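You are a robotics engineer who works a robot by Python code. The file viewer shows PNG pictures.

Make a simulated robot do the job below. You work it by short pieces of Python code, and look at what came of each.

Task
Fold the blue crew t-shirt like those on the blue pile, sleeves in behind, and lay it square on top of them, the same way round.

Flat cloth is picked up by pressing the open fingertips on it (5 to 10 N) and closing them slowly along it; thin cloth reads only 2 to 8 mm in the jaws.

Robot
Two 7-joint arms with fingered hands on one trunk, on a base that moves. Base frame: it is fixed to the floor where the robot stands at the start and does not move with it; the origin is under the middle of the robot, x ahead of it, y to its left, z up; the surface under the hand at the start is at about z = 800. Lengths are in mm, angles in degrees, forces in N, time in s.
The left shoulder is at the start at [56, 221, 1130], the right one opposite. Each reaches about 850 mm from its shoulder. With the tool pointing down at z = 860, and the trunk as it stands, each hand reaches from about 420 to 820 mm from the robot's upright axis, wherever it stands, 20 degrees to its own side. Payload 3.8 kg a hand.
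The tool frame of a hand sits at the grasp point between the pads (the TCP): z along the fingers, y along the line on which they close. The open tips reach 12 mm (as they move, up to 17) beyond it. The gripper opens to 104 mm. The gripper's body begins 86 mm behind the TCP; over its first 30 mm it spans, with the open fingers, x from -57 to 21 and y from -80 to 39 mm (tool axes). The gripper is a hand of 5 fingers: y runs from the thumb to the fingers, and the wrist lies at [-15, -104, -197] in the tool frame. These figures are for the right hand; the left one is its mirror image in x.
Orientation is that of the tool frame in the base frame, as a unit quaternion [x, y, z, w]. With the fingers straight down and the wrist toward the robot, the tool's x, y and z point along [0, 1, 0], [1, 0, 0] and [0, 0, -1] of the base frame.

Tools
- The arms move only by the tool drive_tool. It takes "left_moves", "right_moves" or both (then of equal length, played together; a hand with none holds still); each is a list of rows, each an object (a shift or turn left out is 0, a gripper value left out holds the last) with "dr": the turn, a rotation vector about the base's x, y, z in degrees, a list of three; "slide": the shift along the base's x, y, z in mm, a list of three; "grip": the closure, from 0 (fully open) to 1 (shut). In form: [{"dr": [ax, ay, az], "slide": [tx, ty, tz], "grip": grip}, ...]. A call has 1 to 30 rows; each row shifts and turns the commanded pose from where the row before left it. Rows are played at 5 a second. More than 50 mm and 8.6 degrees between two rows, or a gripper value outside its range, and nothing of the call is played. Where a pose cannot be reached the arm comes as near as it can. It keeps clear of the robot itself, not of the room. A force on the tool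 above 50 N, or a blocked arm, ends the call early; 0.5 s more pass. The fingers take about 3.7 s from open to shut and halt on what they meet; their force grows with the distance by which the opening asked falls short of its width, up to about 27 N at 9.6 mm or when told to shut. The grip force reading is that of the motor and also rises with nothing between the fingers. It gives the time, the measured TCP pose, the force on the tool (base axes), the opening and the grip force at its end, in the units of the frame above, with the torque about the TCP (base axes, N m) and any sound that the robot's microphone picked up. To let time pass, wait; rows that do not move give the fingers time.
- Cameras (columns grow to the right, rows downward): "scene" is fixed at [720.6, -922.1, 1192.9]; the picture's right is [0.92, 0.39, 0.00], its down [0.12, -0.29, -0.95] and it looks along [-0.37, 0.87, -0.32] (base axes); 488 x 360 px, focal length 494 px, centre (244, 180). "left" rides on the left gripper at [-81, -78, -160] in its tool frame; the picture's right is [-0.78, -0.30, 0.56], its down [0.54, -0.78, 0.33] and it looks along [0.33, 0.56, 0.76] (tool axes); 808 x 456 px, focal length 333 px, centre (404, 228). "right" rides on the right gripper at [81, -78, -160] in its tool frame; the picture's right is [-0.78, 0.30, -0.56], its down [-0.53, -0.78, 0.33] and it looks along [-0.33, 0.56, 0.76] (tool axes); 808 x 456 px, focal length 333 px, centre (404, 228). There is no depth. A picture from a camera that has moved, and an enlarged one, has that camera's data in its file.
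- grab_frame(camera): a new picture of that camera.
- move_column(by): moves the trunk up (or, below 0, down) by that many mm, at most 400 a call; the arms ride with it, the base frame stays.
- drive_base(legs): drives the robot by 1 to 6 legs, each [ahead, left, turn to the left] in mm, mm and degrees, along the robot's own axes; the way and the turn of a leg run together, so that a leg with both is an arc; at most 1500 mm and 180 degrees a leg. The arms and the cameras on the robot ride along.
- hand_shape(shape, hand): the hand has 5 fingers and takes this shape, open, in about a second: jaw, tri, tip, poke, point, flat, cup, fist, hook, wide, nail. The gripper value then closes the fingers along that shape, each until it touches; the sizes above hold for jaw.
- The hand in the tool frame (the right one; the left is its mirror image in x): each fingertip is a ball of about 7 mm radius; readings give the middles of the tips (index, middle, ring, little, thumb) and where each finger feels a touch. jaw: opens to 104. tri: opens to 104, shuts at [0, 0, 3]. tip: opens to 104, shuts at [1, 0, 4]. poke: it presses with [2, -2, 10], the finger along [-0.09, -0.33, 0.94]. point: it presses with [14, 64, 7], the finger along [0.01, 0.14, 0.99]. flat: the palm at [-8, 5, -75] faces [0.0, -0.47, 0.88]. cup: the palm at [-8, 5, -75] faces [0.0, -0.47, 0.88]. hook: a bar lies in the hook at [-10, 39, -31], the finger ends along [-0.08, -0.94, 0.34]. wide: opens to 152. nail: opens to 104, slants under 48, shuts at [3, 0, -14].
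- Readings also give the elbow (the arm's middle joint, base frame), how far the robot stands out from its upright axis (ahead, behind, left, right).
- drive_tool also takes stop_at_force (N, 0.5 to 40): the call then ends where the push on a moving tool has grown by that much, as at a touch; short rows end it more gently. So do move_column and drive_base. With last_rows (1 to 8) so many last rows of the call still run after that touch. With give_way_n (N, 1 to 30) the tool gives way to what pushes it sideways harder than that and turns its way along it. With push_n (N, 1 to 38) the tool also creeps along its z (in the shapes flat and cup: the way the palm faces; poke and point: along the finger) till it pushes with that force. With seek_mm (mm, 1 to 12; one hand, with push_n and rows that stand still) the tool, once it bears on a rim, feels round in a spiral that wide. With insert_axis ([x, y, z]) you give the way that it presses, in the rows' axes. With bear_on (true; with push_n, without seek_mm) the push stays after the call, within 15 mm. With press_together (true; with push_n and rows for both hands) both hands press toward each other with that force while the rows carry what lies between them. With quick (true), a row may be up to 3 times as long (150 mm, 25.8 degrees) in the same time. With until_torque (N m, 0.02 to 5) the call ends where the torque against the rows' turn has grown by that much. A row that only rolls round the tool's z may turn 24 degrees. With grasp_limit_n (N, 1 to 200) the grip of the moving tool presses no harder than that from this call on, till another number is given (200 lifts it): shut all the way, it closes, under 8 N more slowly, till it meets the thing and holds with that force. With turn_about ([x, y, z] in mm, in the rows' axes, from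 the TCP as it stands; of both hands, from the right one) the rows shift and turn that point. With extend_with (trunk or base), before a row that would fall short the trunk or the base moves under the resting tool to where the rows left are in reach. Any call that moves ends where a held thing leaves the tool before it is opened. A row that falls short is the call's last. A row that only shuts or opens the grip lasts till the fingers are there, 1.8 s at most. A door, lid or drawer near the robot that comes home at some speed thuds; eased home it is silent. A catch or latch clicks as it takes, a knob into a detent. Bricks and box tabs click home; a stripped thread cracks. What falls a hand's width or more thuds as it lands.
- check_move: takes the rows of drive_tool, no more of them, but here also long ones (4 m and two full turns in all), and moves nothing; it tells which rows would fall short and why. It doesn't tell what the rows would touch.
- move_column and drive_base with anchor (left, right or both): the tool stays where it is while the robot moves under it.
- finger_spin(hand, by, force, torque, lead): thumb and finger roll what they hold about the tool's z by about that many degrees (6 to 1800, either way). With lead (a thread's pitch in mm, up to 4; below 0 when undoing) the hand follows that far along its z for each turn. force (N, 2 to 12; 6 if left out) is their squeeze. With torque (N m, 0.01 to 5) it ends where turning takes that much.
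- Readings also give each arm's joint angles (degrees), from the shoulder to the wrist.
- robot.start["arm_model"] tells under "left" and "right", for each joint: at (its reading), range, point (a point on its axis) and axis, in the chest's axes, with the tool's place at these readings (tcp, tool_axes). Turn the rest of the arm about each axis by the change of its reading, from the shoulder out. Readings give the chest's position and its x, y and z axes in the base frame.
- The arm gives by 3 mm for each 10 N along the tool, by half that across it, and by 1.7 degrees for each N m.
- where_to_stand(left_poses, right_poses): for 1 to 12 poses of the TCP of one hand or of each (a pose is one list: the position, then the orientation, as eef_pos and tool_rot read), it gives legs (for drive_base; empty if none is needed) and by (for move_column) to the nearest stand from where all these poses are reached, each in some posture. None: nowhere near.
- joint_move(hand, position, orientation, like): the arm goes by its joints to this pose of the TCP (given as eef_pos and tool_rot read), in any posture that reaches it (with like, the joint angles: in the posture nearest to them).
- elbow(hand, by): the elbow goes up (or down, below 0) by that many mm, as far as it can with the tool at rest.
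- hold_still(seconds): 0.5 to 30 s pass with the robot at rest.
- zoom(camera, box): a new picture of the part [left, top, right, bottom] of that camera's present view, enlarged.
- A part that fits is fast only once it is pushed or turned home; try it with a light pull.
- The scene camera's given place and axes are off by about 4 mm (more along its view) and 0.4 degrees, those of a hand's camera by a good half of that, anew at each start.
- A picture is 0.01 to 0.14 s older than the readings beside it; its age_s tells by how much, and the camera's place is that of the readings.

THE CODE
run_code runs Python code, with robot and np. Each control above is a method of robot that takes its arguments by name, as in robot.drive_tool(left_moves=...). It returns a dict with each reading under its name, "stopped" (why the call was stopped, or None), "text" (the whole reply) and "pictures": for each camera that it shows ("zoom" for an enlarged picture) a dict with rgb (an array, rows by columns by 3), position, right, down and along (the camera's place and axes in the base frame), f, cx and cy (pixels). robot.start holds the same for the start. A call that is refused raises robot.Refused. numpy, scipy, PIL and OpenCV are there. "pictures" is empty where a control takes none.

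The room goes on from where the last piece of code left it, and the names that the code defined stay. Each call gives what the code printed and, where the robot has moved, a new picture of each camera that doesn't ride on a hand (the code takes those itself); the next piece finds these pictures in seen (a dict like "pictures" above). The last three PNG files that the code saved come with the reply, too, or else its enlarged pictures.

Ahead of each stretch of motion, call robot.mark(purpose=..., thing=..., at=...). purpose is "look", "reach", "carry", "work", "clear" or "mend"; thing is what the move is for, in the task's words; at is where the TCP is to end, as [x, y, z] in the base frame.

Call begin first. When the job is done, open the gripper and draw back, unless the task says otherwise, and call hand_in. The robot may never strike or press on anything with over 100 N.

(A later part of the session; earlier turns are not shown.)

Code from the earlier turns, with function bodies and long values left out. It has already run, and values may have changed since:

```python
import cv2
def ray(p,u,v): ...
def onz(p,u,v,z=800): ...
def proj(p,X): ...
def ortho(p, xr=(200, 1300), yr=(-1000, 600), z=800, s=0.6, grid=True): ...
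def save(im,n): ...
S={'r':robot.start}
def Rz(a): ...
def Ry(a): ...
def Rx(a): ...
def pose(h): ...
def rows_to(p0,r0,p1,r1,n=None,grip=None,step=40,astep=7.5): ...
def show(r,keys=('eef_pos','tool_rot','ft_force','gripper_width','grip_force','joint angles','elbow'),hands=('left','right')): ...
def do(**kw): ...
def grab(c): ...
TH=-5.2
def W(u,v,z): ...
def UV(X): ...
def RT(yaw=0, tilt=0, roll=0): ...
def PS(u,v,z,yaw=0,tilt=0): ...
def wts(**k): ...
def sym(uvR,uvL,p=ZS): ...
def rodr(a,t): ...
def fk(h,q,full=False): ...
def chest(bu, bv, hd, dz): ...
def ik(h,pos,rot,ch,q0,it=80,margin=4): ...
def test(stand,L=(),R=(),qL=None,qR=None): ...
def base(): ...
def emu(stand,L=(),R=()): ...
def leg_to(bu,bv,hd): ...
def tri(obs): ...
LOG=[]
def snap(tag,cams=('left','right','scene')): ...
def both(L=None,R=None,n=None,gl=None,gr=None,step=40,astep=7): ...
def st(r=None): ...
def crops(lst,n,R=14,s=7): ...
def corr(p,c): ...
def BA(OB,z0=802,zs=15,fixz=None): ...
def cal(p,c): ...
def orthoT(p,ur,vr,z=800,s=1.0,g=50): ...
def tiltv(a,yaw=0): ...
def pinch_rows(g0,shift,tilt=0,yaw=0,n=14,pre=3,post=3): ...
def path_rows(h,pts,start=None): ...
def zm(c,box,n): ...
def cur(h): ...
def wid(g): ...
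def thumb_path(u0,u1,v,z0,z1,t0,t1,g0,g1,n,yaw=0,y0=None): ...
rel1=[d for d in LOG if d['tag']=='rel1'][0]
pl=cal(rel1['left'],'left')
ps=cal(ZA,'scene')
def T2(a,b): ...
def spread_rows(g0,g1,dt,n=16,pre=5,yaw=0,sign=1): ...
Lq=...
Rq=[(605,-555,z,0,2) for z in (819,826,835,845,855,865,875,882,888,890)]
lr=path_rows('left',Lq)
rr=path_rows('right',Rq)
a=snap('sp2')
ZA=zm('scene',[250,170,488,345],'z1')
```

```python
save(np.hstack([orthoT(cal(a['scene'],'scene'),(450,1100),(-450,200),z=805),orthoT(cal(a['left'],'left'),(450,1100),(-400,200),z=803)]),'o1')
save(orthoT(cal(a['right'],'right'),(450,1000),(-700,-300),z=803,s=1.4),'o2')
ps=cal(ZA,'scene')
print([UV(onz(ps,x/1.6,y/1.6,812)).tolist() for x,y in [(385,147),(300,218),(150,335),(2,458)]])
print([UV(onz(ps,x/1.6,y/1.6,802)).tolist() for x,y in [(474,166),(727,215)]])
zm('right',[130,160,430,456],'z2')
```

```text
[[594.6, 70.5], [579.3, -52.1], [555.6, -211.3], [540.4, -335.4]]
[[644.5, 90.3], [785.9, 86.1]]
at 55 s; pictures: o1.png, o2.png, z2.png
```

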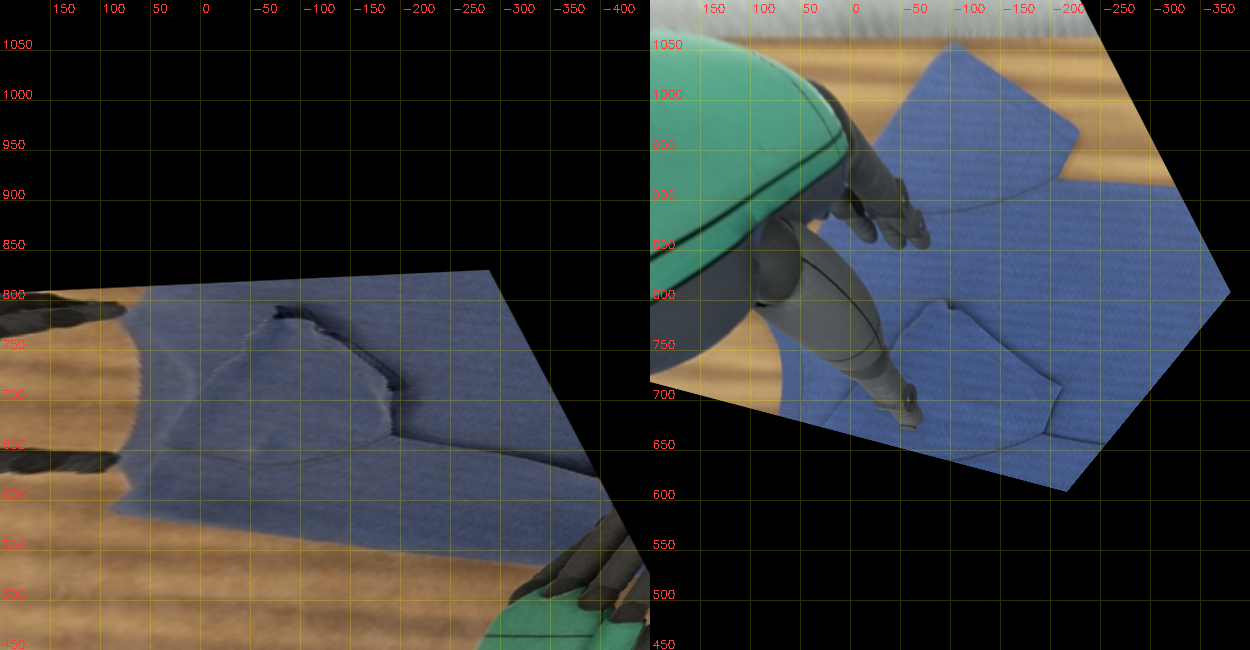

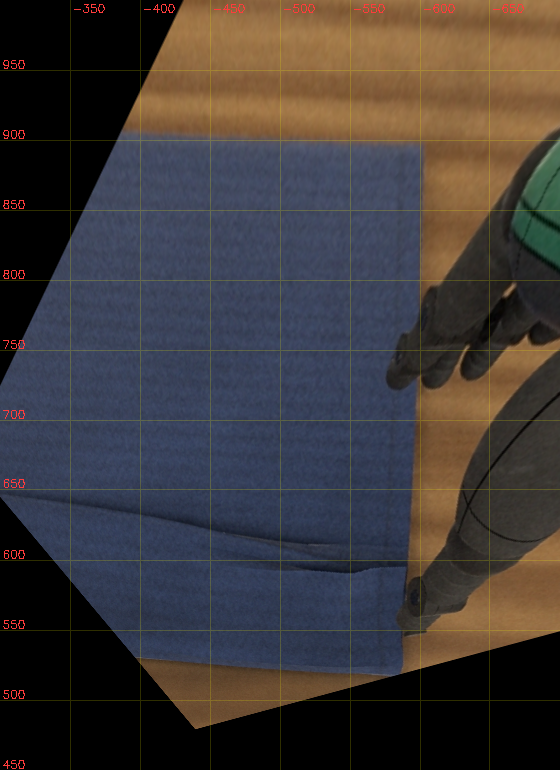

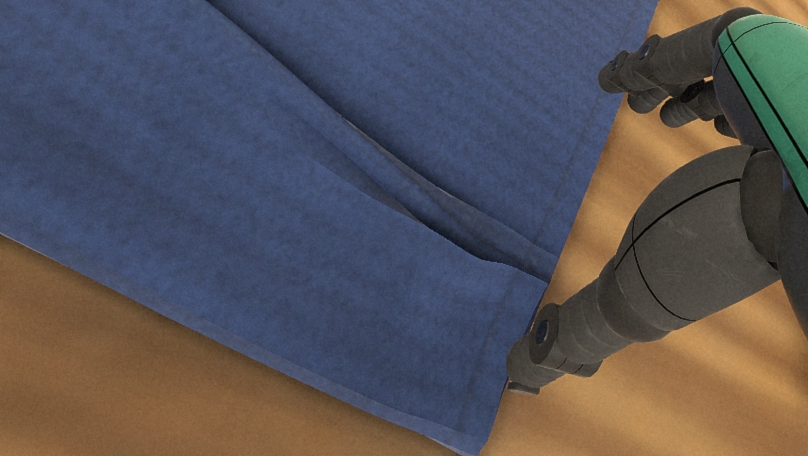

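```python
robot.mark(purpose='mend',thing='slide the blue t-shirt square and nearer',at=W(497,42,812).tolist())
Lq=[(722,-70,886,-1,0),(704,-38,876,-2.5,0),(684,-4,860,-4,-0.5),(668,20,842,-5,-1),(663,28,828,-5.5,-1),(663,28,818,-5.5,-1)]
Rq=[(603,-552,880,-1,1),(600,-549,868,-2.5,0),(596,-545,854,-4,-0.5),(594,-542,841,-5,-1),(593,-540,830,-5.5,-1),(593,-540,821,-5.5,-1)]
lr=path_rows('left',Lq); rr=path_rows('right',Rq)
for r_ in lr+rr: r_['grip']=0.0
do(left_moves=lr,right_moves=rr); st()
def rigid(p,ang,piv,tr):
    a_=np.radians(ang); d=np.array(p)-piv; return np.array(piv)+np.array([d[0]*np.cos(a_)-d[1]*np.sin(a_),d[0]*np.sin(a_)+d[1]*np.cos(a_)])+tr
n=14; rows={}
for h,p0 in (('left',(663,28)),('right',(593,-540))):
    p1=rigid(p0,5.7,(518,-588),(-98,0)); d=W(*(p1-p0),0); print(h,p1)
    w=np.sin(np.pi*(np.arange(n)+.5)/n)**0.6; w/=w.sum()
    rows[h+'_moves']=[{'slide':[0,0,0]}]*5+[{'slide':(d*k).tolist(),'dr':[0,0,5.7*k]} for k in w]
c=robot.check_move(**rows); print(c['text'])
if 'every row' in c['text']:
    do(**rows,push_n=4); st()
    a=snap('drag'); save(a['left']['rgb'],'left'); save(a['right']['rgb'],'right')
    save(np.hstack([orthoT(cal(a['scene'],'scene'),(350,1050),(-450,200),z=805),orthoT(cal(a['right'],'right'),(350,1050),(-700,-200),z=803)]),'o1')
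```

```text
t 57.0 stopped: None base [  62.3 -404.7] -0.3 chest z 1135.7
  left [663.5, 28.8] 818.0 yaw/tilt/roll [-5.7, -0.7, -0.3] F [0.0, -0.3, 0.3] w 98.0 gf 0.1 q [60, 67, -56, 79, 74, -48, 4]
  right [592.5, -540.1] 821.3 yaw/tilt/roll [-5.8, -1.0, -0.1] F [-0.2, 0.1, 0.2] w 102.4 gf 0.0 q [-58, 145, 45, 111, 53, -52, 100]
left [503.1020918   39.35559481]
right [ 489.86181976 -532.78835141]
every row is in reach
left fingertips at the last pose, as now bent (base frame): [[562.0, -17.0, 814.0], [565.0, 0.0, 813.0], [567.0, 17.0, 817.0], [566.0, 32.0, 836.0], [445.0, -1.0, 818.0]]
right fingertips at the last pose, as now bent (base frame): [[496.0, -574.0, 817.0], [495.0, -592.0, 816.0], [495.0, -608.0, 820.0], [492.0, -623.0, 839.0], [380.0, -569.0, 820.0]]
t 61.3 stopped: None base [  62.3 -404.7] -0.3 chest z 1135.7
  left [504.6, 39.7] 809.2 yaw/tilt/roll [0.0, -0.2, -0.0] F [1.5, -0.3, 4.8] w 100.1 gf 0.0 q [45, 101, -62, 114, 66, -28, 32]
  right [489.4, -533.3] 814.5 yaw/tilt/roll [0.1, -0.7, -0.1] F [1.0, 0.2, 2.8] w 102.2 gf 0.1 q [-56, 138, 41, 132, 39, -59, 108]
at 61 s; pictures: scene, left.png, right.png, o1.png
```

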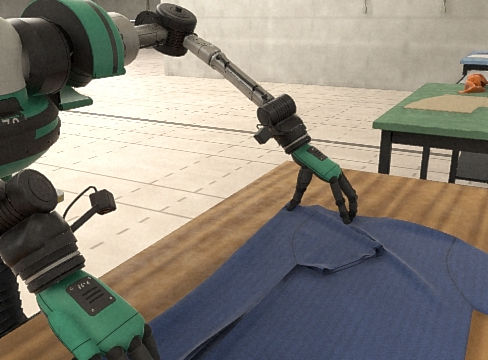

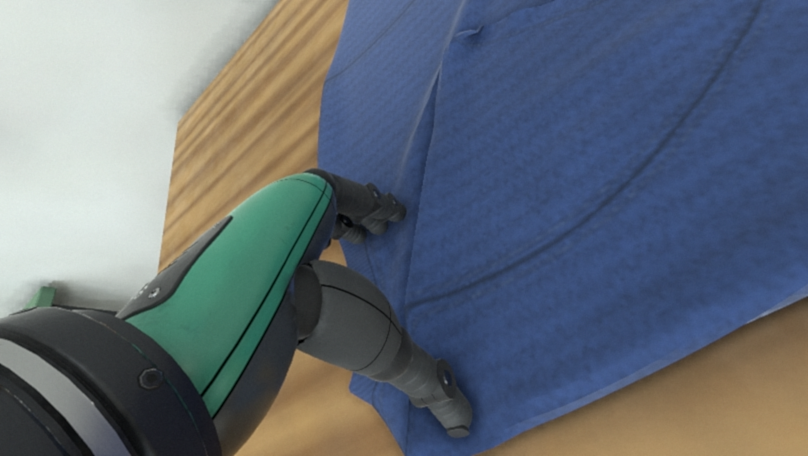

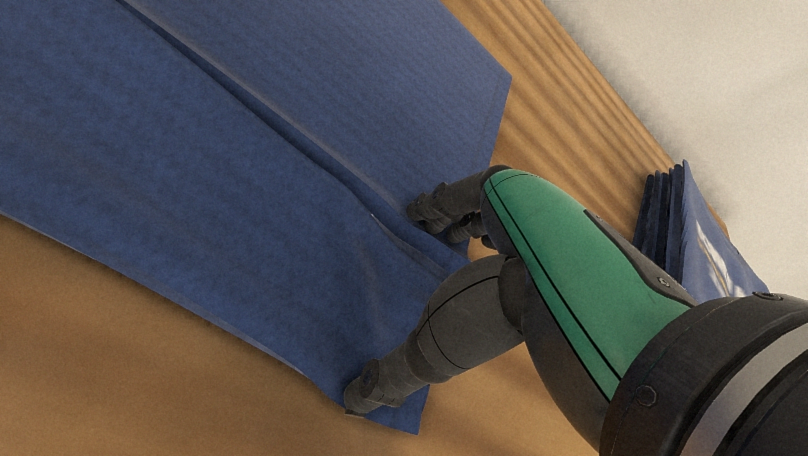

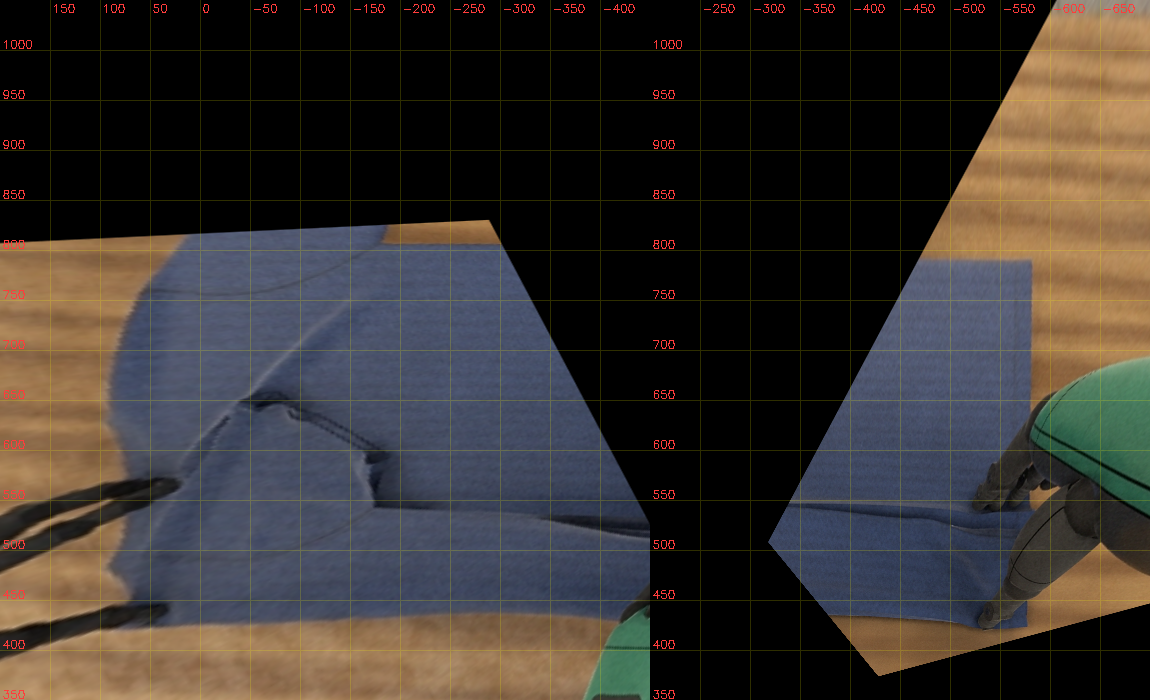

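```python
print(fk('left',[-17.8,64.5,68.3,120.9,81.4,-96.9,6.8])[0])
robot.mark(purpose='reach',thing='far sleeve and hem of the blue t-shirt',at=W(930,-70,810).tolist())
Lq=[(505,39,822,0,0),(512,35,848,0,0),(535,24,875,0,0),(568,8,895,0,0),(608,-10,908,0,0),(650,-27,915,0,0),(692,-42,918,0,0),(730,-55,920,0,0),(755,-62,920,0,0)]
Rq=[(490,-533,827,0,0),(493,-534,850,0,0),(502,-536,872,0,0),(515,-538,888,0,0),(530,-540,900,0,0),(545,-543,908,0,0),(560,-546,914,0,0),(572,-548,918,0,0),(580,-550,920,0,0)]
lr=path_rows('left',Lq); rr=path_rows('right',Rq)
for r_ in lr[2:]+rr[2:]: r_['grip']=0.7
c=robot.check_move(left_moves=lr,right_moves=rr); print(c['text'])
do(left_moves=lr,right_moves=rr); st()
a=snap('far0'); save(a['left']['rgb'],'left'); save(a['right']['rgb'],'right')
save(np.hstack([orthoT(cal(a['scene'],'scene'),(350,1050),(-450,200),z=802),orthoT(cal(a['left'],'left'),(350,1050),(-350,100),z=801),orthoT(cal(a['right'],'right'),(350,1050),(-680,-280),z=801)]),'o1')
```

```text
[354.61356495 472.02057577 -14.35908675]
every row is in reach
left fingertips at the last pose, as now bent (base frame): [[802.0, -141.0, 914.0], [805.0, -124.0, 913.0], [807.0, -107.0, 917.0], [806.0, -92.0, 936.0], [682.0, -124.0, 920.0]]
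right fingertips at the last pose, as now bent (base frame): [[586.0, -599.0, 915.0], [584.0, -616.0, 914.0], [584.0, -633.0, 918.0], [580.0, -647.0, 937.0], [468.0, -593.0, 918.0]]
t 63.8 stopped: None base [  62.2 -404.7] -0.3 chest z 1135.7
  left [753.8, -61.8] 918.0 yaw/tilt/roll [0.1, -0.8, -0.0] F [0.0, 0.2, -0.1] w 30.4 gf 0.1 q [75, 44, -50, 67, 56, -68, 15]
  right [579.4, -549.4] 918.8 yaw/tilt/roll [0.1, -0.1, 0.1] F [-0.2, 0.2, 0.0] w 32.0 gf 0.0 q [-43, 137, 46, 119, 66, -52, 84]
at 64 s; pictures: scene, left.png, right.png, o1.png
```

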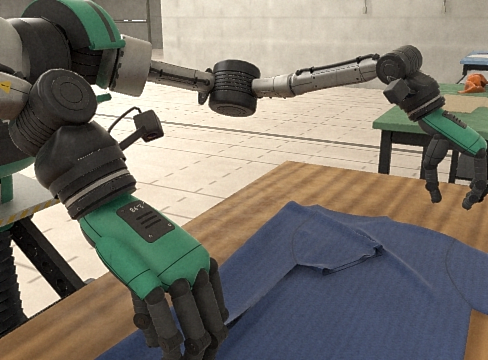

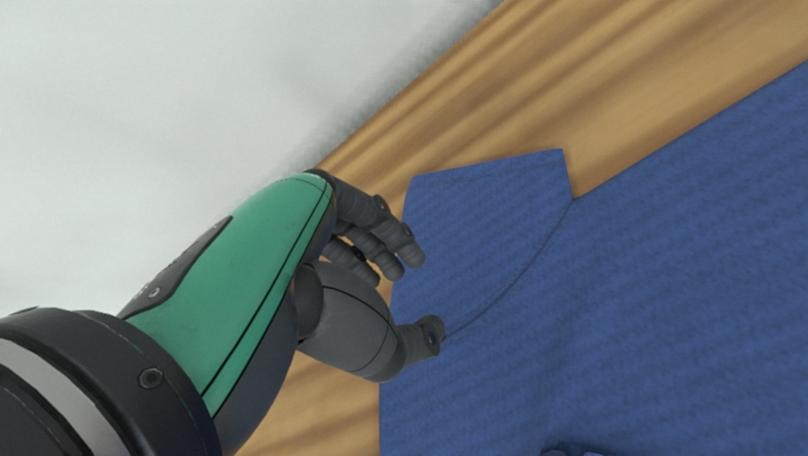

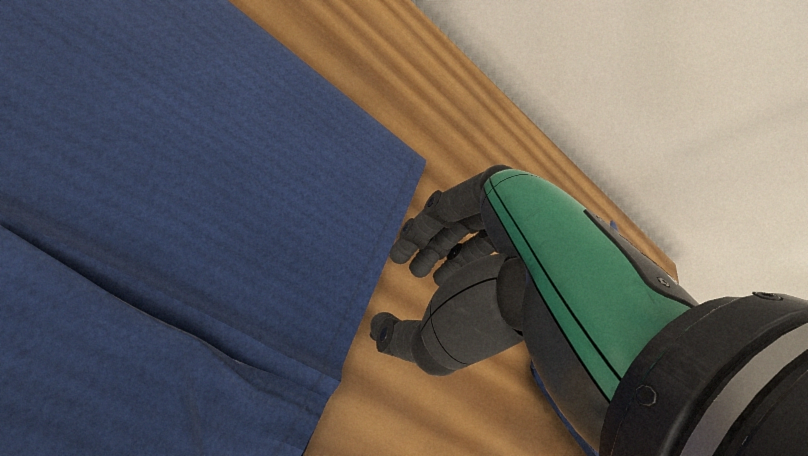

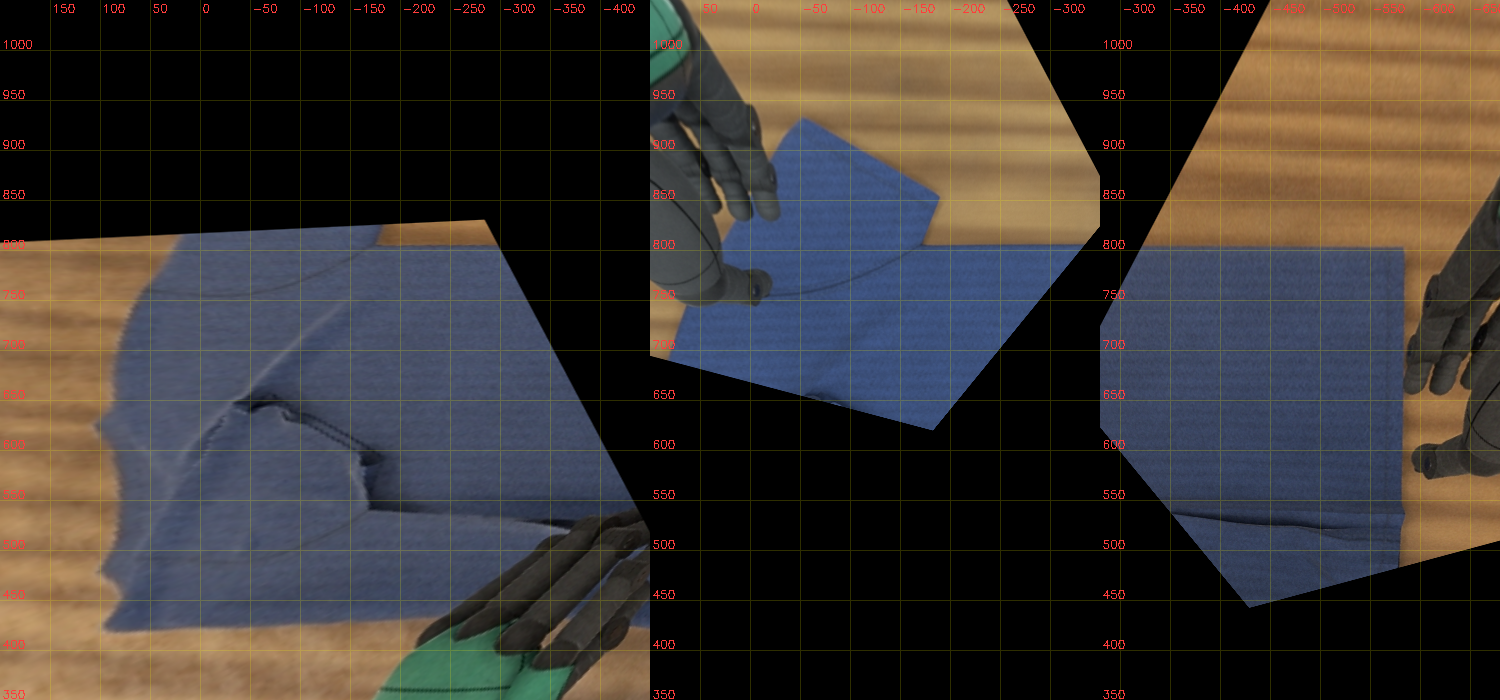

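```python
qM=np.array([74,48,-59,77,56,-64,26.])
def arcL(t): return (699-(-193)*np.cos(t),-64,810+170*np.sin(t)+22*t/np.pi,0,-1.5+26*t/np.pi)
def arcR(t): return (708+55*np.cos(t),-560,813+56*np.sin(t)+14*t/np.pi,0,-1.5+32*t/np.pi)
for stn in [(108,-275,-14,0),(112,-290,-12,0)]:
    test(stn,L=[(913,-64,860,0,-1.5),(913,-64,809,0,-1.5)]+[arcL(t) for t in np.radians([0,35,72])],R=[(783,-560,900,0,0),(783,-560,812,0,-1.5),arcR(np.pi/2)],qR=qM)
    test((stn[0]-120,)+stn[1:],L=[arcL(t) for t in np.radians([108,140,180])],R=[arcR(np.pi/2),arcR(np.pi)],qR=qM)
    emu(stn,L=[(913,-64,860,0,-1.5),(913,-64,809,0,-1.5)]+[arcL(t) for t in np.radians([0,35,72])])
```

```text
stand (108, -275, -14, 0)
   left (913, -64, 860, 0, -1.5) err 0 [80, 33, -52, 38, 50, -58, 15] elbow [488.   0.] 1060
   left (913, -64, 809, 0, -1.5) err 0 [77, 29, -52, 31, 50, -51, 13] elbow [488. -16.] 1047
   left (np.float64(892.0), -64, np.float64(810.0), 0, np.float64(-1.5)) err 0 [72, 37, -52, 47, 49, -55, 21] elbow [472.  22.] 1031
   left (np.float64(857.0963445477754), -64, np.float64(911.7857719574556), 0, np.float64(3.5555555555555554)) err 0 [71, 51, -50, 75, 48, -66, 32] elbow [445.  87.] 1050
   left (np.float64(758.6402799143649), -64, np.float64(980.479607770176), 0, np.float64(8.9)) err 0 [65, 70, -45, 108, 50, -72, 47] elbow [383. 160.] 1081
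   right (783, -560, 900, 0, 0) err 0 [83, 19, -63, 55, 54, -62, 18] elbow [ 357. -639.] 1065
   right (783, -560, 812, 0, -1.5) err 0 [78, 15, -65, 46, 53, -54, 15] elbow [ 358. -618.] 1036
   right (np.float64(708.0), -560, np.float64(876.0), 0, 14.5) err 0 [68, 42, -63, 94, 37, -53, 41] elbow [ 264. -723.] 1019
stand (-12, -275, -14, 0)
   left (np.float64(639.3597200856352), -64, np.float64(984.8796077701761), 0, np.float64(14.1)) err 0 [62, 73, -44, 112, 45, -68, 51] elbow [252. 168.] 1083
   left (np.float64(551.1534224780373), -64, np.float64(936.3850047578228), 0, np.float64(18.72222222222222)) err 0 [48, 92, -47, 134, 31, -58, 76] elbow [185. 206.] 1135
   left (np.float64(506.0), -64, np.float64(832.0), 0, np.float64(24.500000000000004)) err 0 [36, 91, -62, 136, -8, -58, 103] elbow [184. 206.] 1118
   right (np.float64(708.0), -560, np.float64(876.0), 0, 14.5) err 0 [78, 18, -63, 52, 46, -43, 22] elbow [ 233. -632.] 1041
   right (np.float64(653.0), -560, np.float64(827.0), 0, 30.5) err 0 [58, 32, -59, 79, 10, -31, 51] elbow [ 153. -682.] 970
(108, -275, -14, 0) every row is in reach
left fingertips at the last pose, as now bent (base frame): [[661.0, -106.0, 980.0], [658.0, -89.0, 980.0], [656.0, -74.0, 984.0], [654.0, -59.0, 996.0], [616.0, -107.0, 974.0]]
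stand (112, -290, -12, 0)
   left (913, -64, 860, 0, -1.5) err 0 [81, 30, -52, 35, 51, -57, 13] elbow [486. -14.] 1064
   left (913, -64, 809, 0, -1.5) err 0 [79, 26, -52, 26, 51, -50, 9] elbow [488. -33.] 1052
   left (np.float64(892.0), -64, np.float64(810.0), 0, np.float64(-1.5)) err 0 [73, 35, -52, 44, 49, -55, 18] elbow [470.  10.] 1033
   left (np.float64(857.0963445477754), -64, np.float64(911.7857719574556), 0, np.float64(3.5555555555555554)) err 0 [71, 49, -50, 73, 48, -65, 30] elbow [441.  77.] 1050
   left (np.float64(758.6402799143649), -64, np.float64(980.479607770176), 0, np.float64(8.9)) err 0 [65, 69, -45, 107, 50, -71, 45] elbow [376. 151.] 1078
   right (783, -560, 900, 0, 0) err 0 [82, 23, -63, 61, 53, -64, 22] elbow [ 363. -662.] 1060
   right (783, -560, 812, 0, -1.5) err 0 [76, 20, -65, 53, 51, -55, 20] elbow [ 362. -644.] 1030
   right (np.float64(708.0), -560, np.float64(876.0), 0, 14.5) err 0 [67, 45, -63, 98, 35, -55, 44] elbow [ 273. -740.] 1020
stand (-8, -290, -12, 0)
   left (np.float64(639.3597200856352), -64, np.float64(984.8796077701761), 0, np.float64(14.1)) err 0 [62, 72, -44, 111, 46, -67, 49] elbow [245. 159.] 1080
   left (np.float64(551.1534224780373), -64, np.float64(936.3850047578228), 0, np.float64(18.72222222222222)) err 0 [48, 92, -47, 133, 32, -57, 74] elbow [174. 197.] 1132
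   left (np.float64(506.0), -64, np.float64(832.0), 0, np.float64(24.500000000000004)) err 0 [35, 91, -62, 135, -8, -55, 102] elbow [171. 197.] 1119
   right (np.float64(708.0), -560, np.float64(876.0), 0, 14.5) err 0 [77, 22, -64, 59, 43, -45, 27] elbow [ 238. -656.] 1036
   right (np.float64(653.0), -560, np.float64(827.0), 0, 30.5) err 0 [57, 35, -59, 83, 7, -34, 55] elbow [ 160. -701.] 969
(112, -290, -12, 0) every row is in reach
left fingertips at the last pose, as now bent (base frame): [[665.0, -114.0, 980.0], [663.0, -97.0, 980.0], [662.0, -81.0, 984.0], [660.0, -66.0, 996.0], [620.0, -113.0, 974.0]]
at 64 s; pictures: scene
```

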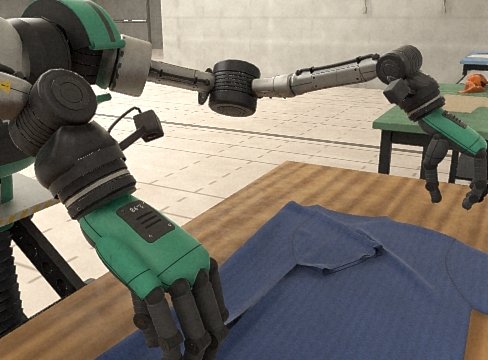

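```python
for hd,bu,dv in [(-45,60,380),(-35,70,330),(-55,55,400)]:
    test((bu,-570+dv,hd,0),L=[(670,-570,900,-90,0),(670,-570,815,-90,-20),(670,-500,1000,-90,-10)],R=[(455,-570,900,-90,0),(455,-570,815,-90,-20),(455,-500,1000,-90,-10)],qR=qM,qL=qM)
    test((bu,-570+dv+480,hd,0),L=[(670,-50,1000,-90,10),(670,55,840,-90,25)],R=[(455,-50,1000,-90,10),(455,55,840,-90,25)],qR=qM,qL=qM)
test((100,-742,-21,0),L=[(935,-971,1200,-21,25),(780,-910,1040,-21,30),(620,-845,870,-21,40)],R=[(860,-1157,1200,-21,25),(705,-1096,1040,-21,30),(545,-1030,870,-21,40)],qR=qM,qL=qM)
```

```text
stand (60, -190, -45, 0)
   left (670, -570, 900, -90, 0) err 0 [82, 26, -58, 51, 80, -65, -29] elbow [ 516. -185.] 1065
   left (670, -570, 815, -90, -20) err 14 [88, 3, -62, 12, 71, -68, -40] elbow [ 452. -282.] 1085
   left (670, -500, 1000, -90, -10) err 0 [90, 32, -56, 59, 78, -86, -23] elbow [ 532. -159.] 1107
   right (455, -570, 900, -90, 0) err 0 [89, 8, -83, 82, 44, -110, 111] elbow [ 138. -595.] 1080
   right (455, -570, 815, -90, -20) err 0 [81, 12, -80, 74, 55, -95, 105] elbow [ 117. -602.] 1043
   right (455, -500, 1000, -90, -10) err 0 [110, 5, -89, 82, 77, -107, 118] elbow [ 149. -583.] 1186
stand (60, 290, -45, 0)
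   left (670, -50, 1000, -90, 10) err 0 [82, 40, -52, 71, 86, -66, -23] elbow [539. 365.] 1077
   left (670, 55, 840, -90, 25) err 0 [42, 60, -39, 87, 110, -37, -54] elbow [501. 505.] 1005
   right (455, -50, 1000, -90, 10) err 0 [116, 0, -100, 84, 69, -110, 122] elbow [160. -82.] 1210
   right (455, 55, 840, -90, 25) err 22 [99, -19, -115, 79, 58, -111, 142] elbow [215.  -7.] 1119
stand (70, -240, -35, 0)
   left (670, -570, 900, -90, 0) err 0 [83, 19, -60, 52, 81, -66, -31] elbow [ 507. -190.] 1063
   left (670, -570, 815, -90, -20) err 12 [88, -5, -64, 12, 73, -69, -42] elbow [ 446. -294.] 1085
   left (670, -500, 1000, -90, -10) err 0 [91, 25, -58, 60, 80, -86, -25] elbow [ 523. -164.] 1108
   right (455, -570, 900, -90, 0) err 0 [98, 19, -94, 97, 61, -110, 130] elbow [ 183. -669.] 1124
   right (455, -570, 815, -90, -20) err 0 [89, 26, -93, 93, 66, -92, 123] elbow [ 150. -690.] 1081
   right (455, -500, 1000, -90, -10) err 0 [116, 14, -95, 95, 87, -107, 133] elbow [ 190. -645.] 1214
stand (70, 240, -35, 0)
   left (670, -50, 1000, -90, 10) err 0 [83, 33, -54, 71, 87, -67, -26] elbow [526. 358.] 1075
   left (670, 55, 840, -90, 25) err 0 [47, 51, -41, 85, 107, -44, -55] elbow [477. 488.] 987
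   right (455, -50, 1000, -90, 10) err 0 [125, 7, -107, 96, 83, -110, 136] elbow [ 203. -129.] 1250
   right (455, 55, 840, -90, 25) err 19 [107, -19, -120, 84, 75, -111, 154] elbow [274. -27.] 1151
stand (55, -170, -55, 0)
   left (670, -570, 900, -90, 0) err 0 [78, 41, -56, 60, 81, -64, -24] elbow [ 538. -173.] 1060
   left (670, -570, 815, -90, -20) err 1 [87, 13, -61, 12, 73, -71, -40] elbow [ 465. -297.] 1085
   left (670, -500, 1000, -90, -10) err 0 [87, 47, -54, 67, 80, -86, -19] elbow [ 551. -152.] 1102
   right (455, -570, 900, -90, 0) err 0 [81, -8, -73, 66, 28, -107, 96] elbow [ 119. -524.] 1052
   right (455, -570, 815, -90, -20) err 0 [76, -8, -69, 54, 41, -94, 90] elbow [ 111. -521.] 1028
   right (455, -500, 1000, -90, -10) err 0 [103, -10, -80, 67, 64, -109, 106] elbow [ 130. -526.] 1156
stand (55, 310, -55, 0)
   left (670, -50, 1000, -90, 10) err 0 [78, 54, -50, 78, 88, -64, -20] elbow [555. 374.] 1079
   left (670, 55, 840, -90, 25) err 0 [30, 76, -36, 92, 129, -27, -62] elbow [526. 509.] 1057
   right (455, -50, 1000, -90, 10) err 0 [109, -12, -92, 71, 57, -109, 110] elbow [134. -36.] 1176
   right (455, 55, 840, -90, 25) err 37 [86, -19, -104, 77, 32, -111, 126] elbow [152.  -1.] 1061
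stand (100, -742, -21, 0)
   left (935, -971, 1200, -21, 25) err 39 [112, -5, -57, 12, 41, -43, 22] elbow [ 470. -700.] 1211
   left (780, -910, 1040, -21, 30) err 0 [84, 32, -66, 93, 21, -68, 60] elbow [ 515. -525.] 1073
   left (620, -845, 870, -21, 40) err 0 [55, 47, -79, 126, -24, -76, 88] elbow [ 448. -429.] 981
   right (860, -1157, 1200, -21, 25) err 33 [112, -3, -53, 12, 40, -44, 18] elbow [  344. -1032.] 1212
   right (705, -1096, 1040, -21, 30) err 0 [79, 35, -60, 96, 21, -68, 56] elbow [  247. -1190.] 1058
   right (545, -1030, 870, -21, 40) err 0 [47, 51, -72, 128, -25, -72, 86] elbow [  122. -1210.] 973
at 64 s; pictures: none, as the robot has not moved
```

```python
r=robot.joint_move(hand='right',position=W(765,-530,915).tolist(),orientation=RT(12.7,0).as_quat().tolist(),like=[80,25,-62,62,53,-64,22]); S['r']=r; st()
lg=leg_to(108,-283,-13); print(lg)
r=robot.drive_base(legs=[lg]); S['r']=r; st()
kw=both(L=(910,-64,850,0,-1.5),R=(781,-560,852,0,-1.5),gl=0.6,gr=0.56,step=30,astep=4)
c=robot.check_move(**kw); print(c['text'])
if 'every row' in c['text']:
    do(**kw); st()
    a=snap('far1'); save(a['left']['rgb'],'left'); save(a['right']['rgb'],'right')
    save(np.hstack([orthoT(cal(a['left'],'left'),(700,1000),(-300,50),z=801,s=1.8),orthoT(cal(a['right'],'right'),(700,1000),(-680,-400),z=801,s=1.8)]),'o1')
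```

```text
t 68.1 stopped: None base [  62.3 -404.7] -0.3 chest z 1136.5
  left [754.2, -62.0] 917.2 yaw/tilt/roll [0.1, -0.7, 0.1] F [-0.1, 0.3, 0.1] w 30.7 gf 0.1 q [75, 44, -50, 67, 56, -68, 14]
  right [765.4, -530.8] 914.9 yaw/tilt/roll [12.9, 0.1, -0.1] F [0.0, 0.2, 0.0] w 31.2 gf 0.0 q [80, 24, -59, 65, 51, -67, 21]
[31.32468613432624, 126.44364065194813, -12.7]
t 69.8 stopped: None base [ 104.3 -279.9] -13.0 chest z 1136.7
  left [858.0, -94.4] 916.5 yaw/tilt/roll [-12.3, -0.7, -0.2] F [-0.1, -0.1, 0.1] w 30.9 gf 0.1 q [75, 44, -49, 67, 56, -68, 15]
  right [768.2, -554.9] 914.3 yaw/tilt/roll [0.3, 0.0, -0.2] F [0.0, 0.4, -0.2] w 31.2 gf 0.1 q [80, 24, -59, 65, 51, -67, 22]
every row is in reach
left fingertips at the last pose, as now bent (base frame): [[921.0, -155.0, 847.0], [922.0, -138.0, 847.0], [925.0, -122.0, 851.0], [928.0, -108.0, 863.0], [876.0, -145.0, 849.0]]
right fingertips at the last pose, as now bent (base frame): [[749.0, -625.0, 848.0], [748.0, -642.0, 848.0], [746.0, -659.0, 852.0], [747.0, -674.0, 864.0], [703.0, -627.0, 850.0]]
t 71.2 stopped: None base [ 104.  -280.3] -13.0 chest z 1136.8
  left [909.1, -65.6] 851.4 yaw/tilt/roll [-0.3, -1.6, 0.3] F [0.1, -0.1, 0.6] w 40.8 gf 0.0 q [79, 32, -51, 38, 49, -58, 15]
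  right [779.7, -561.5] 852.6 yaw/tilt/roll [0.3, -1.2, -0.1] F [0.0, 0.2, 0.0] w 44.2 gf 0.1 q [77, 20, -60, 55, 50, -60, 17]
at 71 s; pictures: scene, left.png, right.png, o1.png
```

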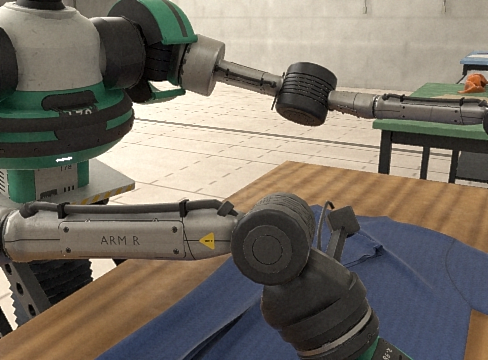

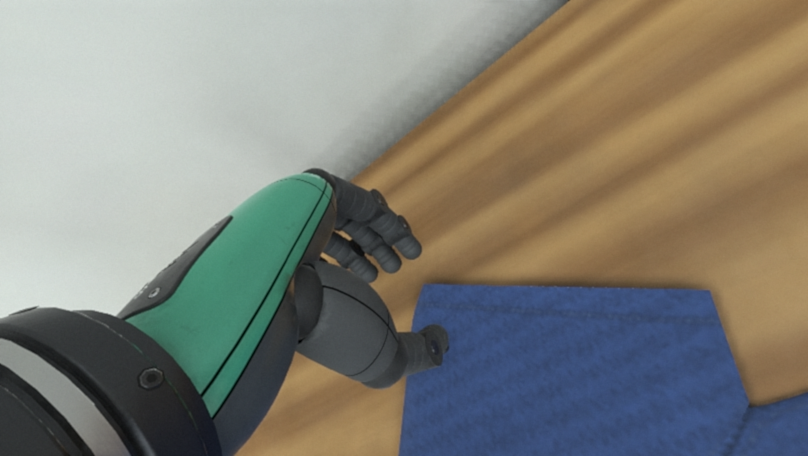

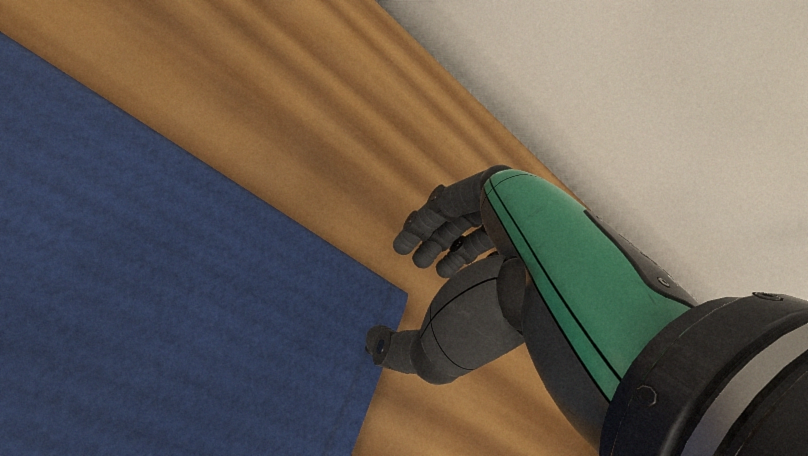

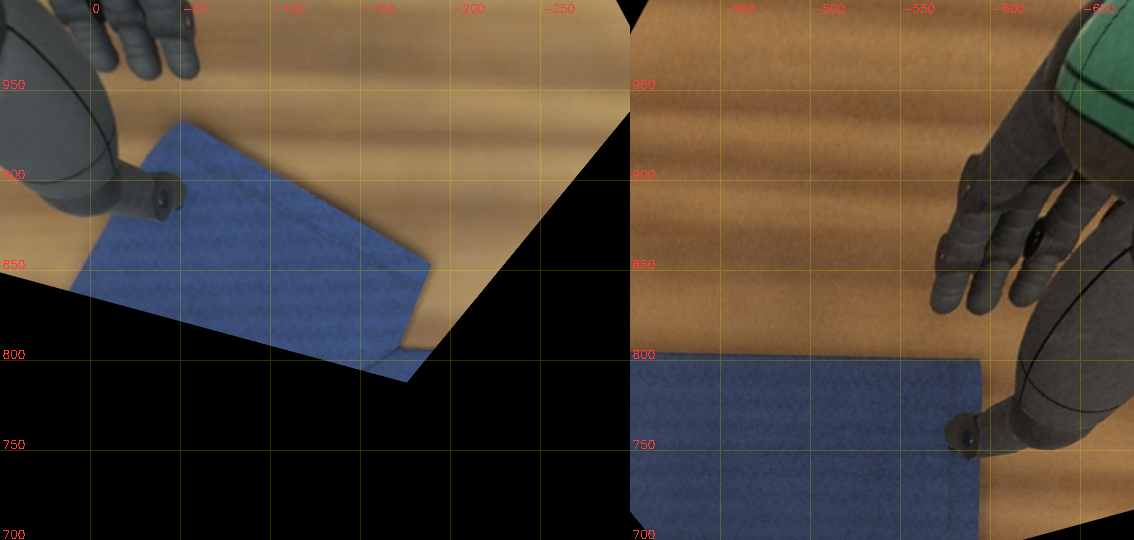

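```python
robot.mark(purpose='reach',thing='far sleeve and hem of the blue t-shirt',at=W(896,-64,810).tolist())
kw=both(L=(914,-64,816,0,-1.2),R=(783,-568,818,0,-1.2),n=3)
do(**kw); st()
do(left_moves=pinch_rows(0.6,-18,0,n=11,pre=7),right_moves=pinch_rows(0.56,-19,0,n=11,pre=7),push_n=6); st(); print(S['r']['left_fingertips'],S['r']['right_fingertips'])
a=snap('pinch2'); save(a['left']['rgb'],'left'); save(a['right']['rgb'],'right')
```

```text
t 72.8 stopped: None base [ 104.  -280.3] -13.0 chest z 1136.8
  left [913.3, -63.8] 815.2 yaw/tilt/roll [0.3, -1.3, -0.1] F [0.0, 0.2, 0.1] w 40.8 gf 0.0 q [78, 28, -50, 30, 49, -52, 12]
  right [783.2, -566.9] 817.9 yaw/tilt/roll [-0.2, -1.5, 0.4] F [0.0, 0.5, -0.3] w 44.2 gf 0.0 q [75, 17, -60, 49, 50, -56, 15]
t 77.7 stopped: None base [ 104.  -280.3] -13.0 chest z 1136.5
  left [895.3, -64.8] 810.6 yaw/tilt/roll [0.1, -0.9, -0.3] F [-0.3, -0.6, 7.1] w 4.7 gf 26.8 q [72, 34, -50, 43, 47, -54, 18]
  right [764.8, -564.7] 812.1 yaw/tilt/roll [-0.1, -1.0, 0.4] F [0.3, 2.7, 5.9] w 3.9 gf 26.6 q [72, 22, -60, 58, 48, -57, 19]
[[-0.7, 12.3, 3.3], [11.2, 8.3, 3.7], [27.4, 4.0, 0.1], [43.0, 6.0, -12.5], [-2.1, 1.6, -2.4]] [[2.3, 10.9, 4.1], [-10.1, 8.1, 3.3], [-27.7, 4.8, 1.5], [-43.2, 5.3, -11.3], [0.0, -1.9, -0.1]]
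at 78 s; pictures: scene, left.png, right.png
```

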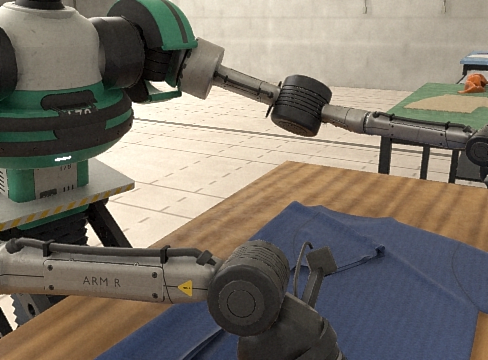

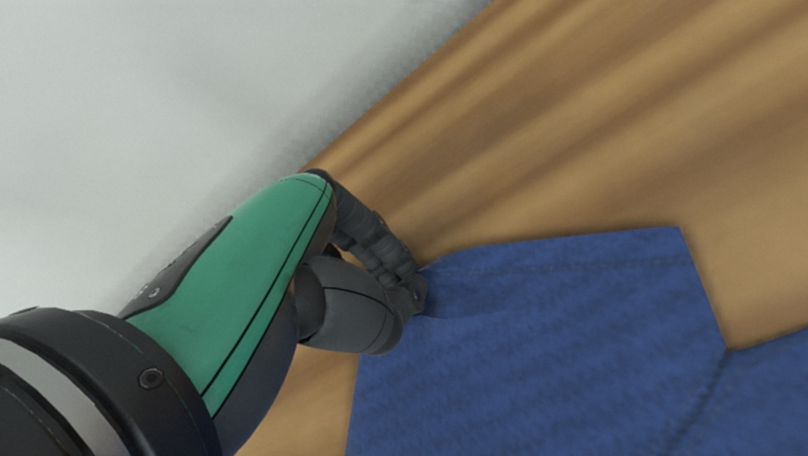

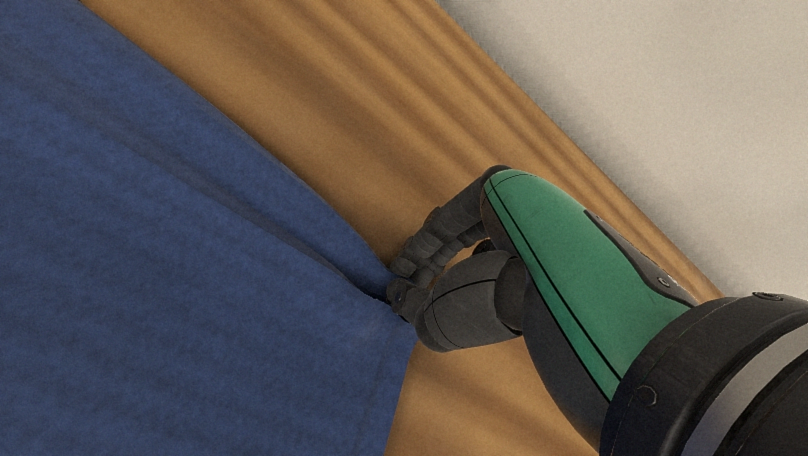

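```python
robot.mark(purpose='work',thing='fold the far side of the blue t-shirt in',at=W(512,-64,835).tolist())
def arcL(t): return (702+193*np.cos(t),-64,811+168*np.sin(t)+24*t/np.pi,0,-1+26*t/np.pi)
def arcR(t): return (704+61*np.cos(t),-566,812+56*np.sin(t)+16*t/np.pi,0,-1+32*t/np.pi)
s=np.array([0.05,0.14,0.26,0.39,0.52,0.65,0.78,0.9,1.0])
lr=path_rows('left',[arcL(t) for t in np.radians(72*s)]); rr=path_rows('right',[arcR(t) for t in np.radians(86*s)])
c=robot.check_move(left_moves=lr,right_moves=rr); print(c['text'][:200])
r=do(left_moves=lr,right_moves=rr); st(); a=snap('farc1')
ok=not r['stopped'] and r['left_gripper_width']>1.5 and r['right_gripper_width']>1.5
save(a['left']['rgb'],'left'); save(a['right']['rgb'],'right')
```

```text
every row is in reach
left fingertips at the last pose, as now bent (base frame): [[766.0, -134.0, 974.0], [763.0, -122.0, 974.0], [760.0, -105.0, 977.0], [761.0, -89.0, 989.0], [755.0, -134.0, 978.0]
t 80.8 stopped: None base [ 104.  -280.3] -13.0 chest z 1136.9
  left [761.7, -63.2] 976.3 yaw/tilt/roll [-0.0, 9.0, 0.2] F [-0.1, 0.0, 0.1] w 0.3 gf 26.7 q [62, 68, -42, 106, 48, -72, 45]
  right [708.0, -567.9] 870.0 yaw/tilt/roll [-0.1, 13.7, -0.3] F [0.4, 0.5, 0.1] w 2.6 gf 27.1 q [62, 41, -56, 95, 35, -56, 37]
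at 81 s; pictures: scene, left.png, right.png
```

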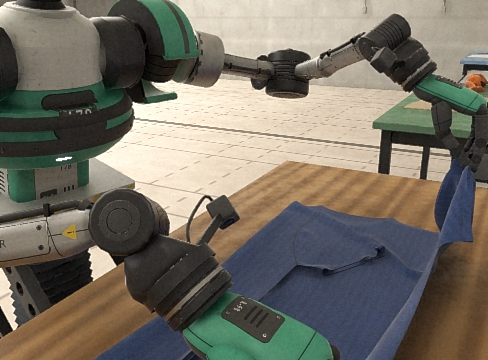

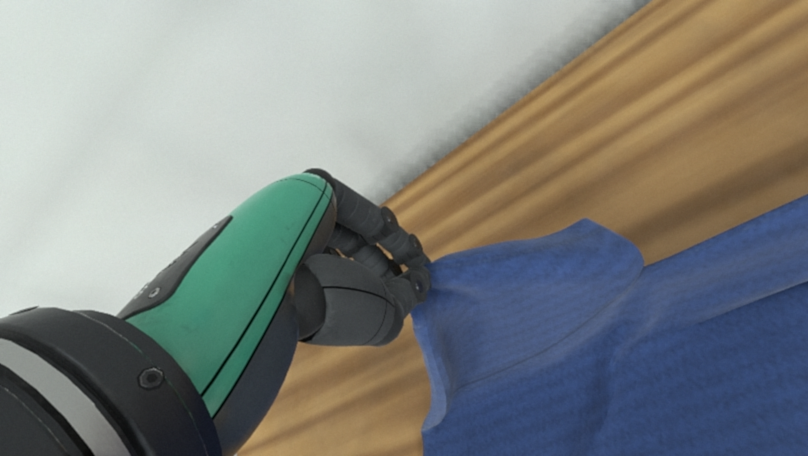

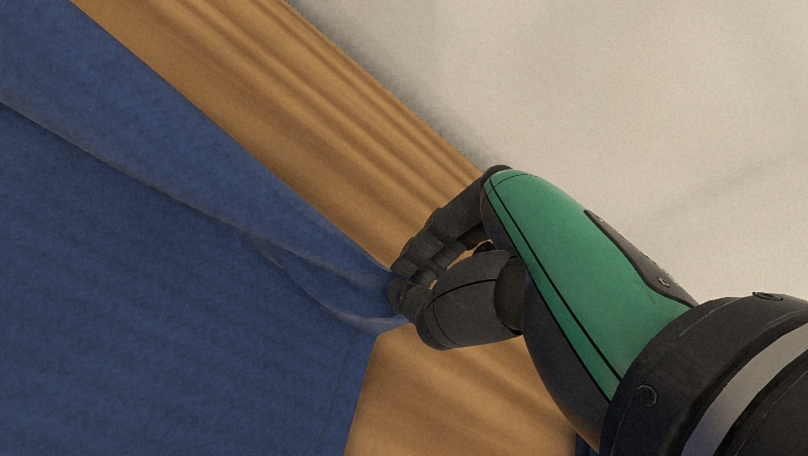

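```python
l=Rz(-(base()[1]-TH)).apply([-120,0,0])
r=robot.drive_base(legs=[[float(l[0]),float(l[1]),0]],anchor='right'); S['r']=r; st()
a=snap('farc2')
s=np.array([0.1,0.24,0.39,0.54,0.68,0.8,0.9,0.96,1.0])
Lq=[arcL(t) for t in np.radians(108+68*s)]; Rq=[arcR(t) for t in np.radians(88+84*s)]
Lq=[(p[0]+14*k,)+p[1:] for p,k in zip(Lq,s)]; Rq=[(p[0]+8*k,)+p[1:] for p,k in zip(Rq,s)]
lr=path_rows('left',Lq); rr=path_rows('right',Rq)
c=robot.check_move(left_moves=lr,right_moves=rr); print(c['text'][:200])
if 'every row' in c['text'] and not r['stopped']:
    r=do(left_moves=lr,right_moves=rr); st(); a=snap('farc3')
save(a['left']['rgb'],'left'); save(a['right']['rgb'],'right')
save(np.hstack([orthoT(cal(a['scene'],'scene'),(350,850),(-450,200),z=808),orthoT(cal(a['left'],'left'),(350,850),(-350,150),z=812),orthoT(cal(a['right'],'right'),(350,850),(-680,-280),z=810)]),'o1')
```

```text
t 84.7 stopped: None base [ -18.2 -278. ] -13.1 chest z 1137.0
  left [638.4, -62.1] 976.4 yaw/tilt/roll [-0.0, 9.0, 0.2] F [-0.1, -0.3, 0.5] w 0.3 gf 26.9 q [62, 68, -42, 106, 48, -72, 45]
  right [704.2, -567.3] 870.3 yaw/tilt/roll [-0.3, 13.9, -0.1] F [0.2, 0.4, 0.0] w 2.6 gf 27.1 q [75, 19, -58, 53, 42, -45, 20]
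every row is in reach
left fingertips at the last pose, as now bent (base frame): [[530.0, -120.0, 846.0], [516.0, -102.0, 845.0], [520.0, -85.0, 846.0], [518.0, -69.0, 858.0], [519.0, -117.0, 849.0]]
t 87.2 stopped: None base [ -18.2 -278. ] -13.1 chest z 1137.0
  left [523.9, -64.2] 846.1 yaw/tilt/roll [0.0, 24.5, -0.2] F [0.4, -0.3, 0.3] w 0.3 gf 27.0 q [33, 89, -55, 134, -2, -55, 98]
  right [652.0, -565.9] 835.1 yaw/tilt/roll [0.3, 29.4, 0.1] F [0.4, -0.2, 0.3] w 2.6 gf 27.2 q [55, 32, -53, 80, 14, -33, 42]
at 87 s; pictures: scene, left.png, right.png, o1.png
```

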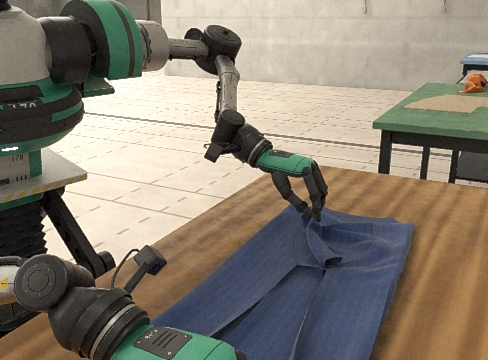

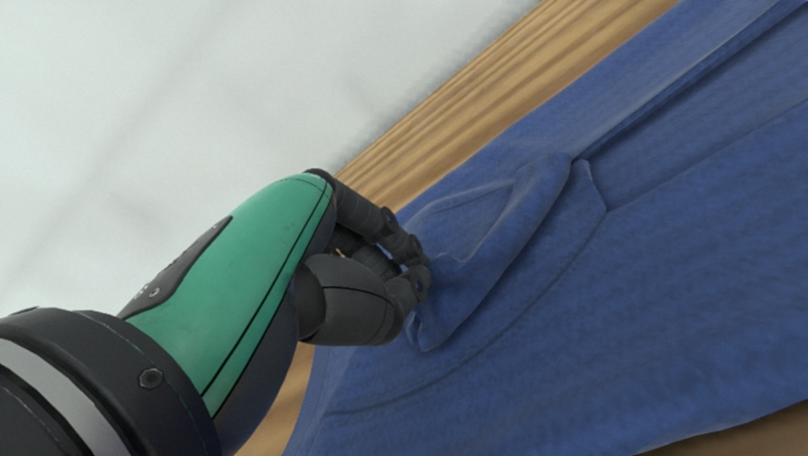

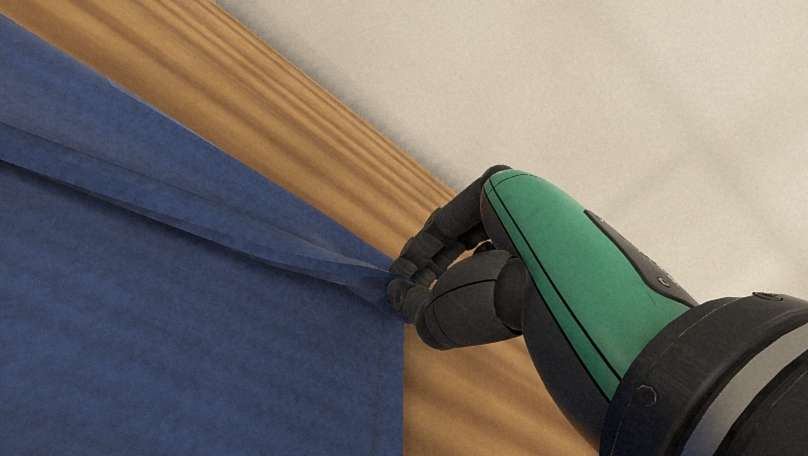

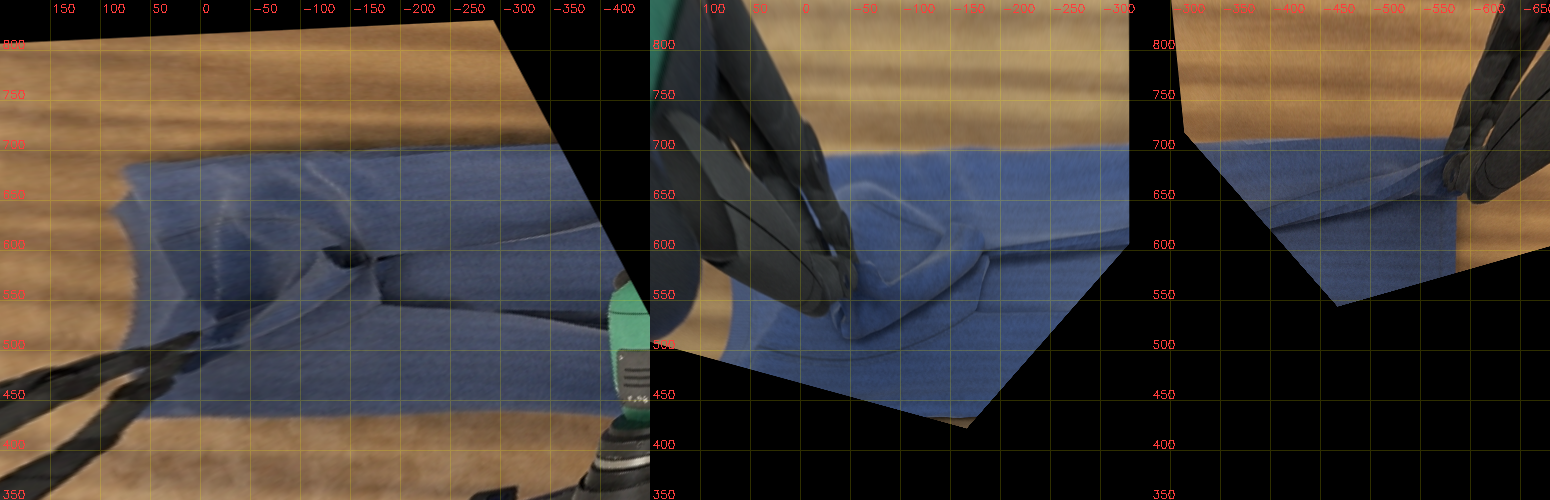

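```python
ZA=zm('scene',[250,170,430,303],'z1'); zm('left',[340,110,660,380],'z2'); zm('right',[160,170,480,350],'z3')
```

```text
at 87 s; pictures: z1.png, z2.png, z3.png
```

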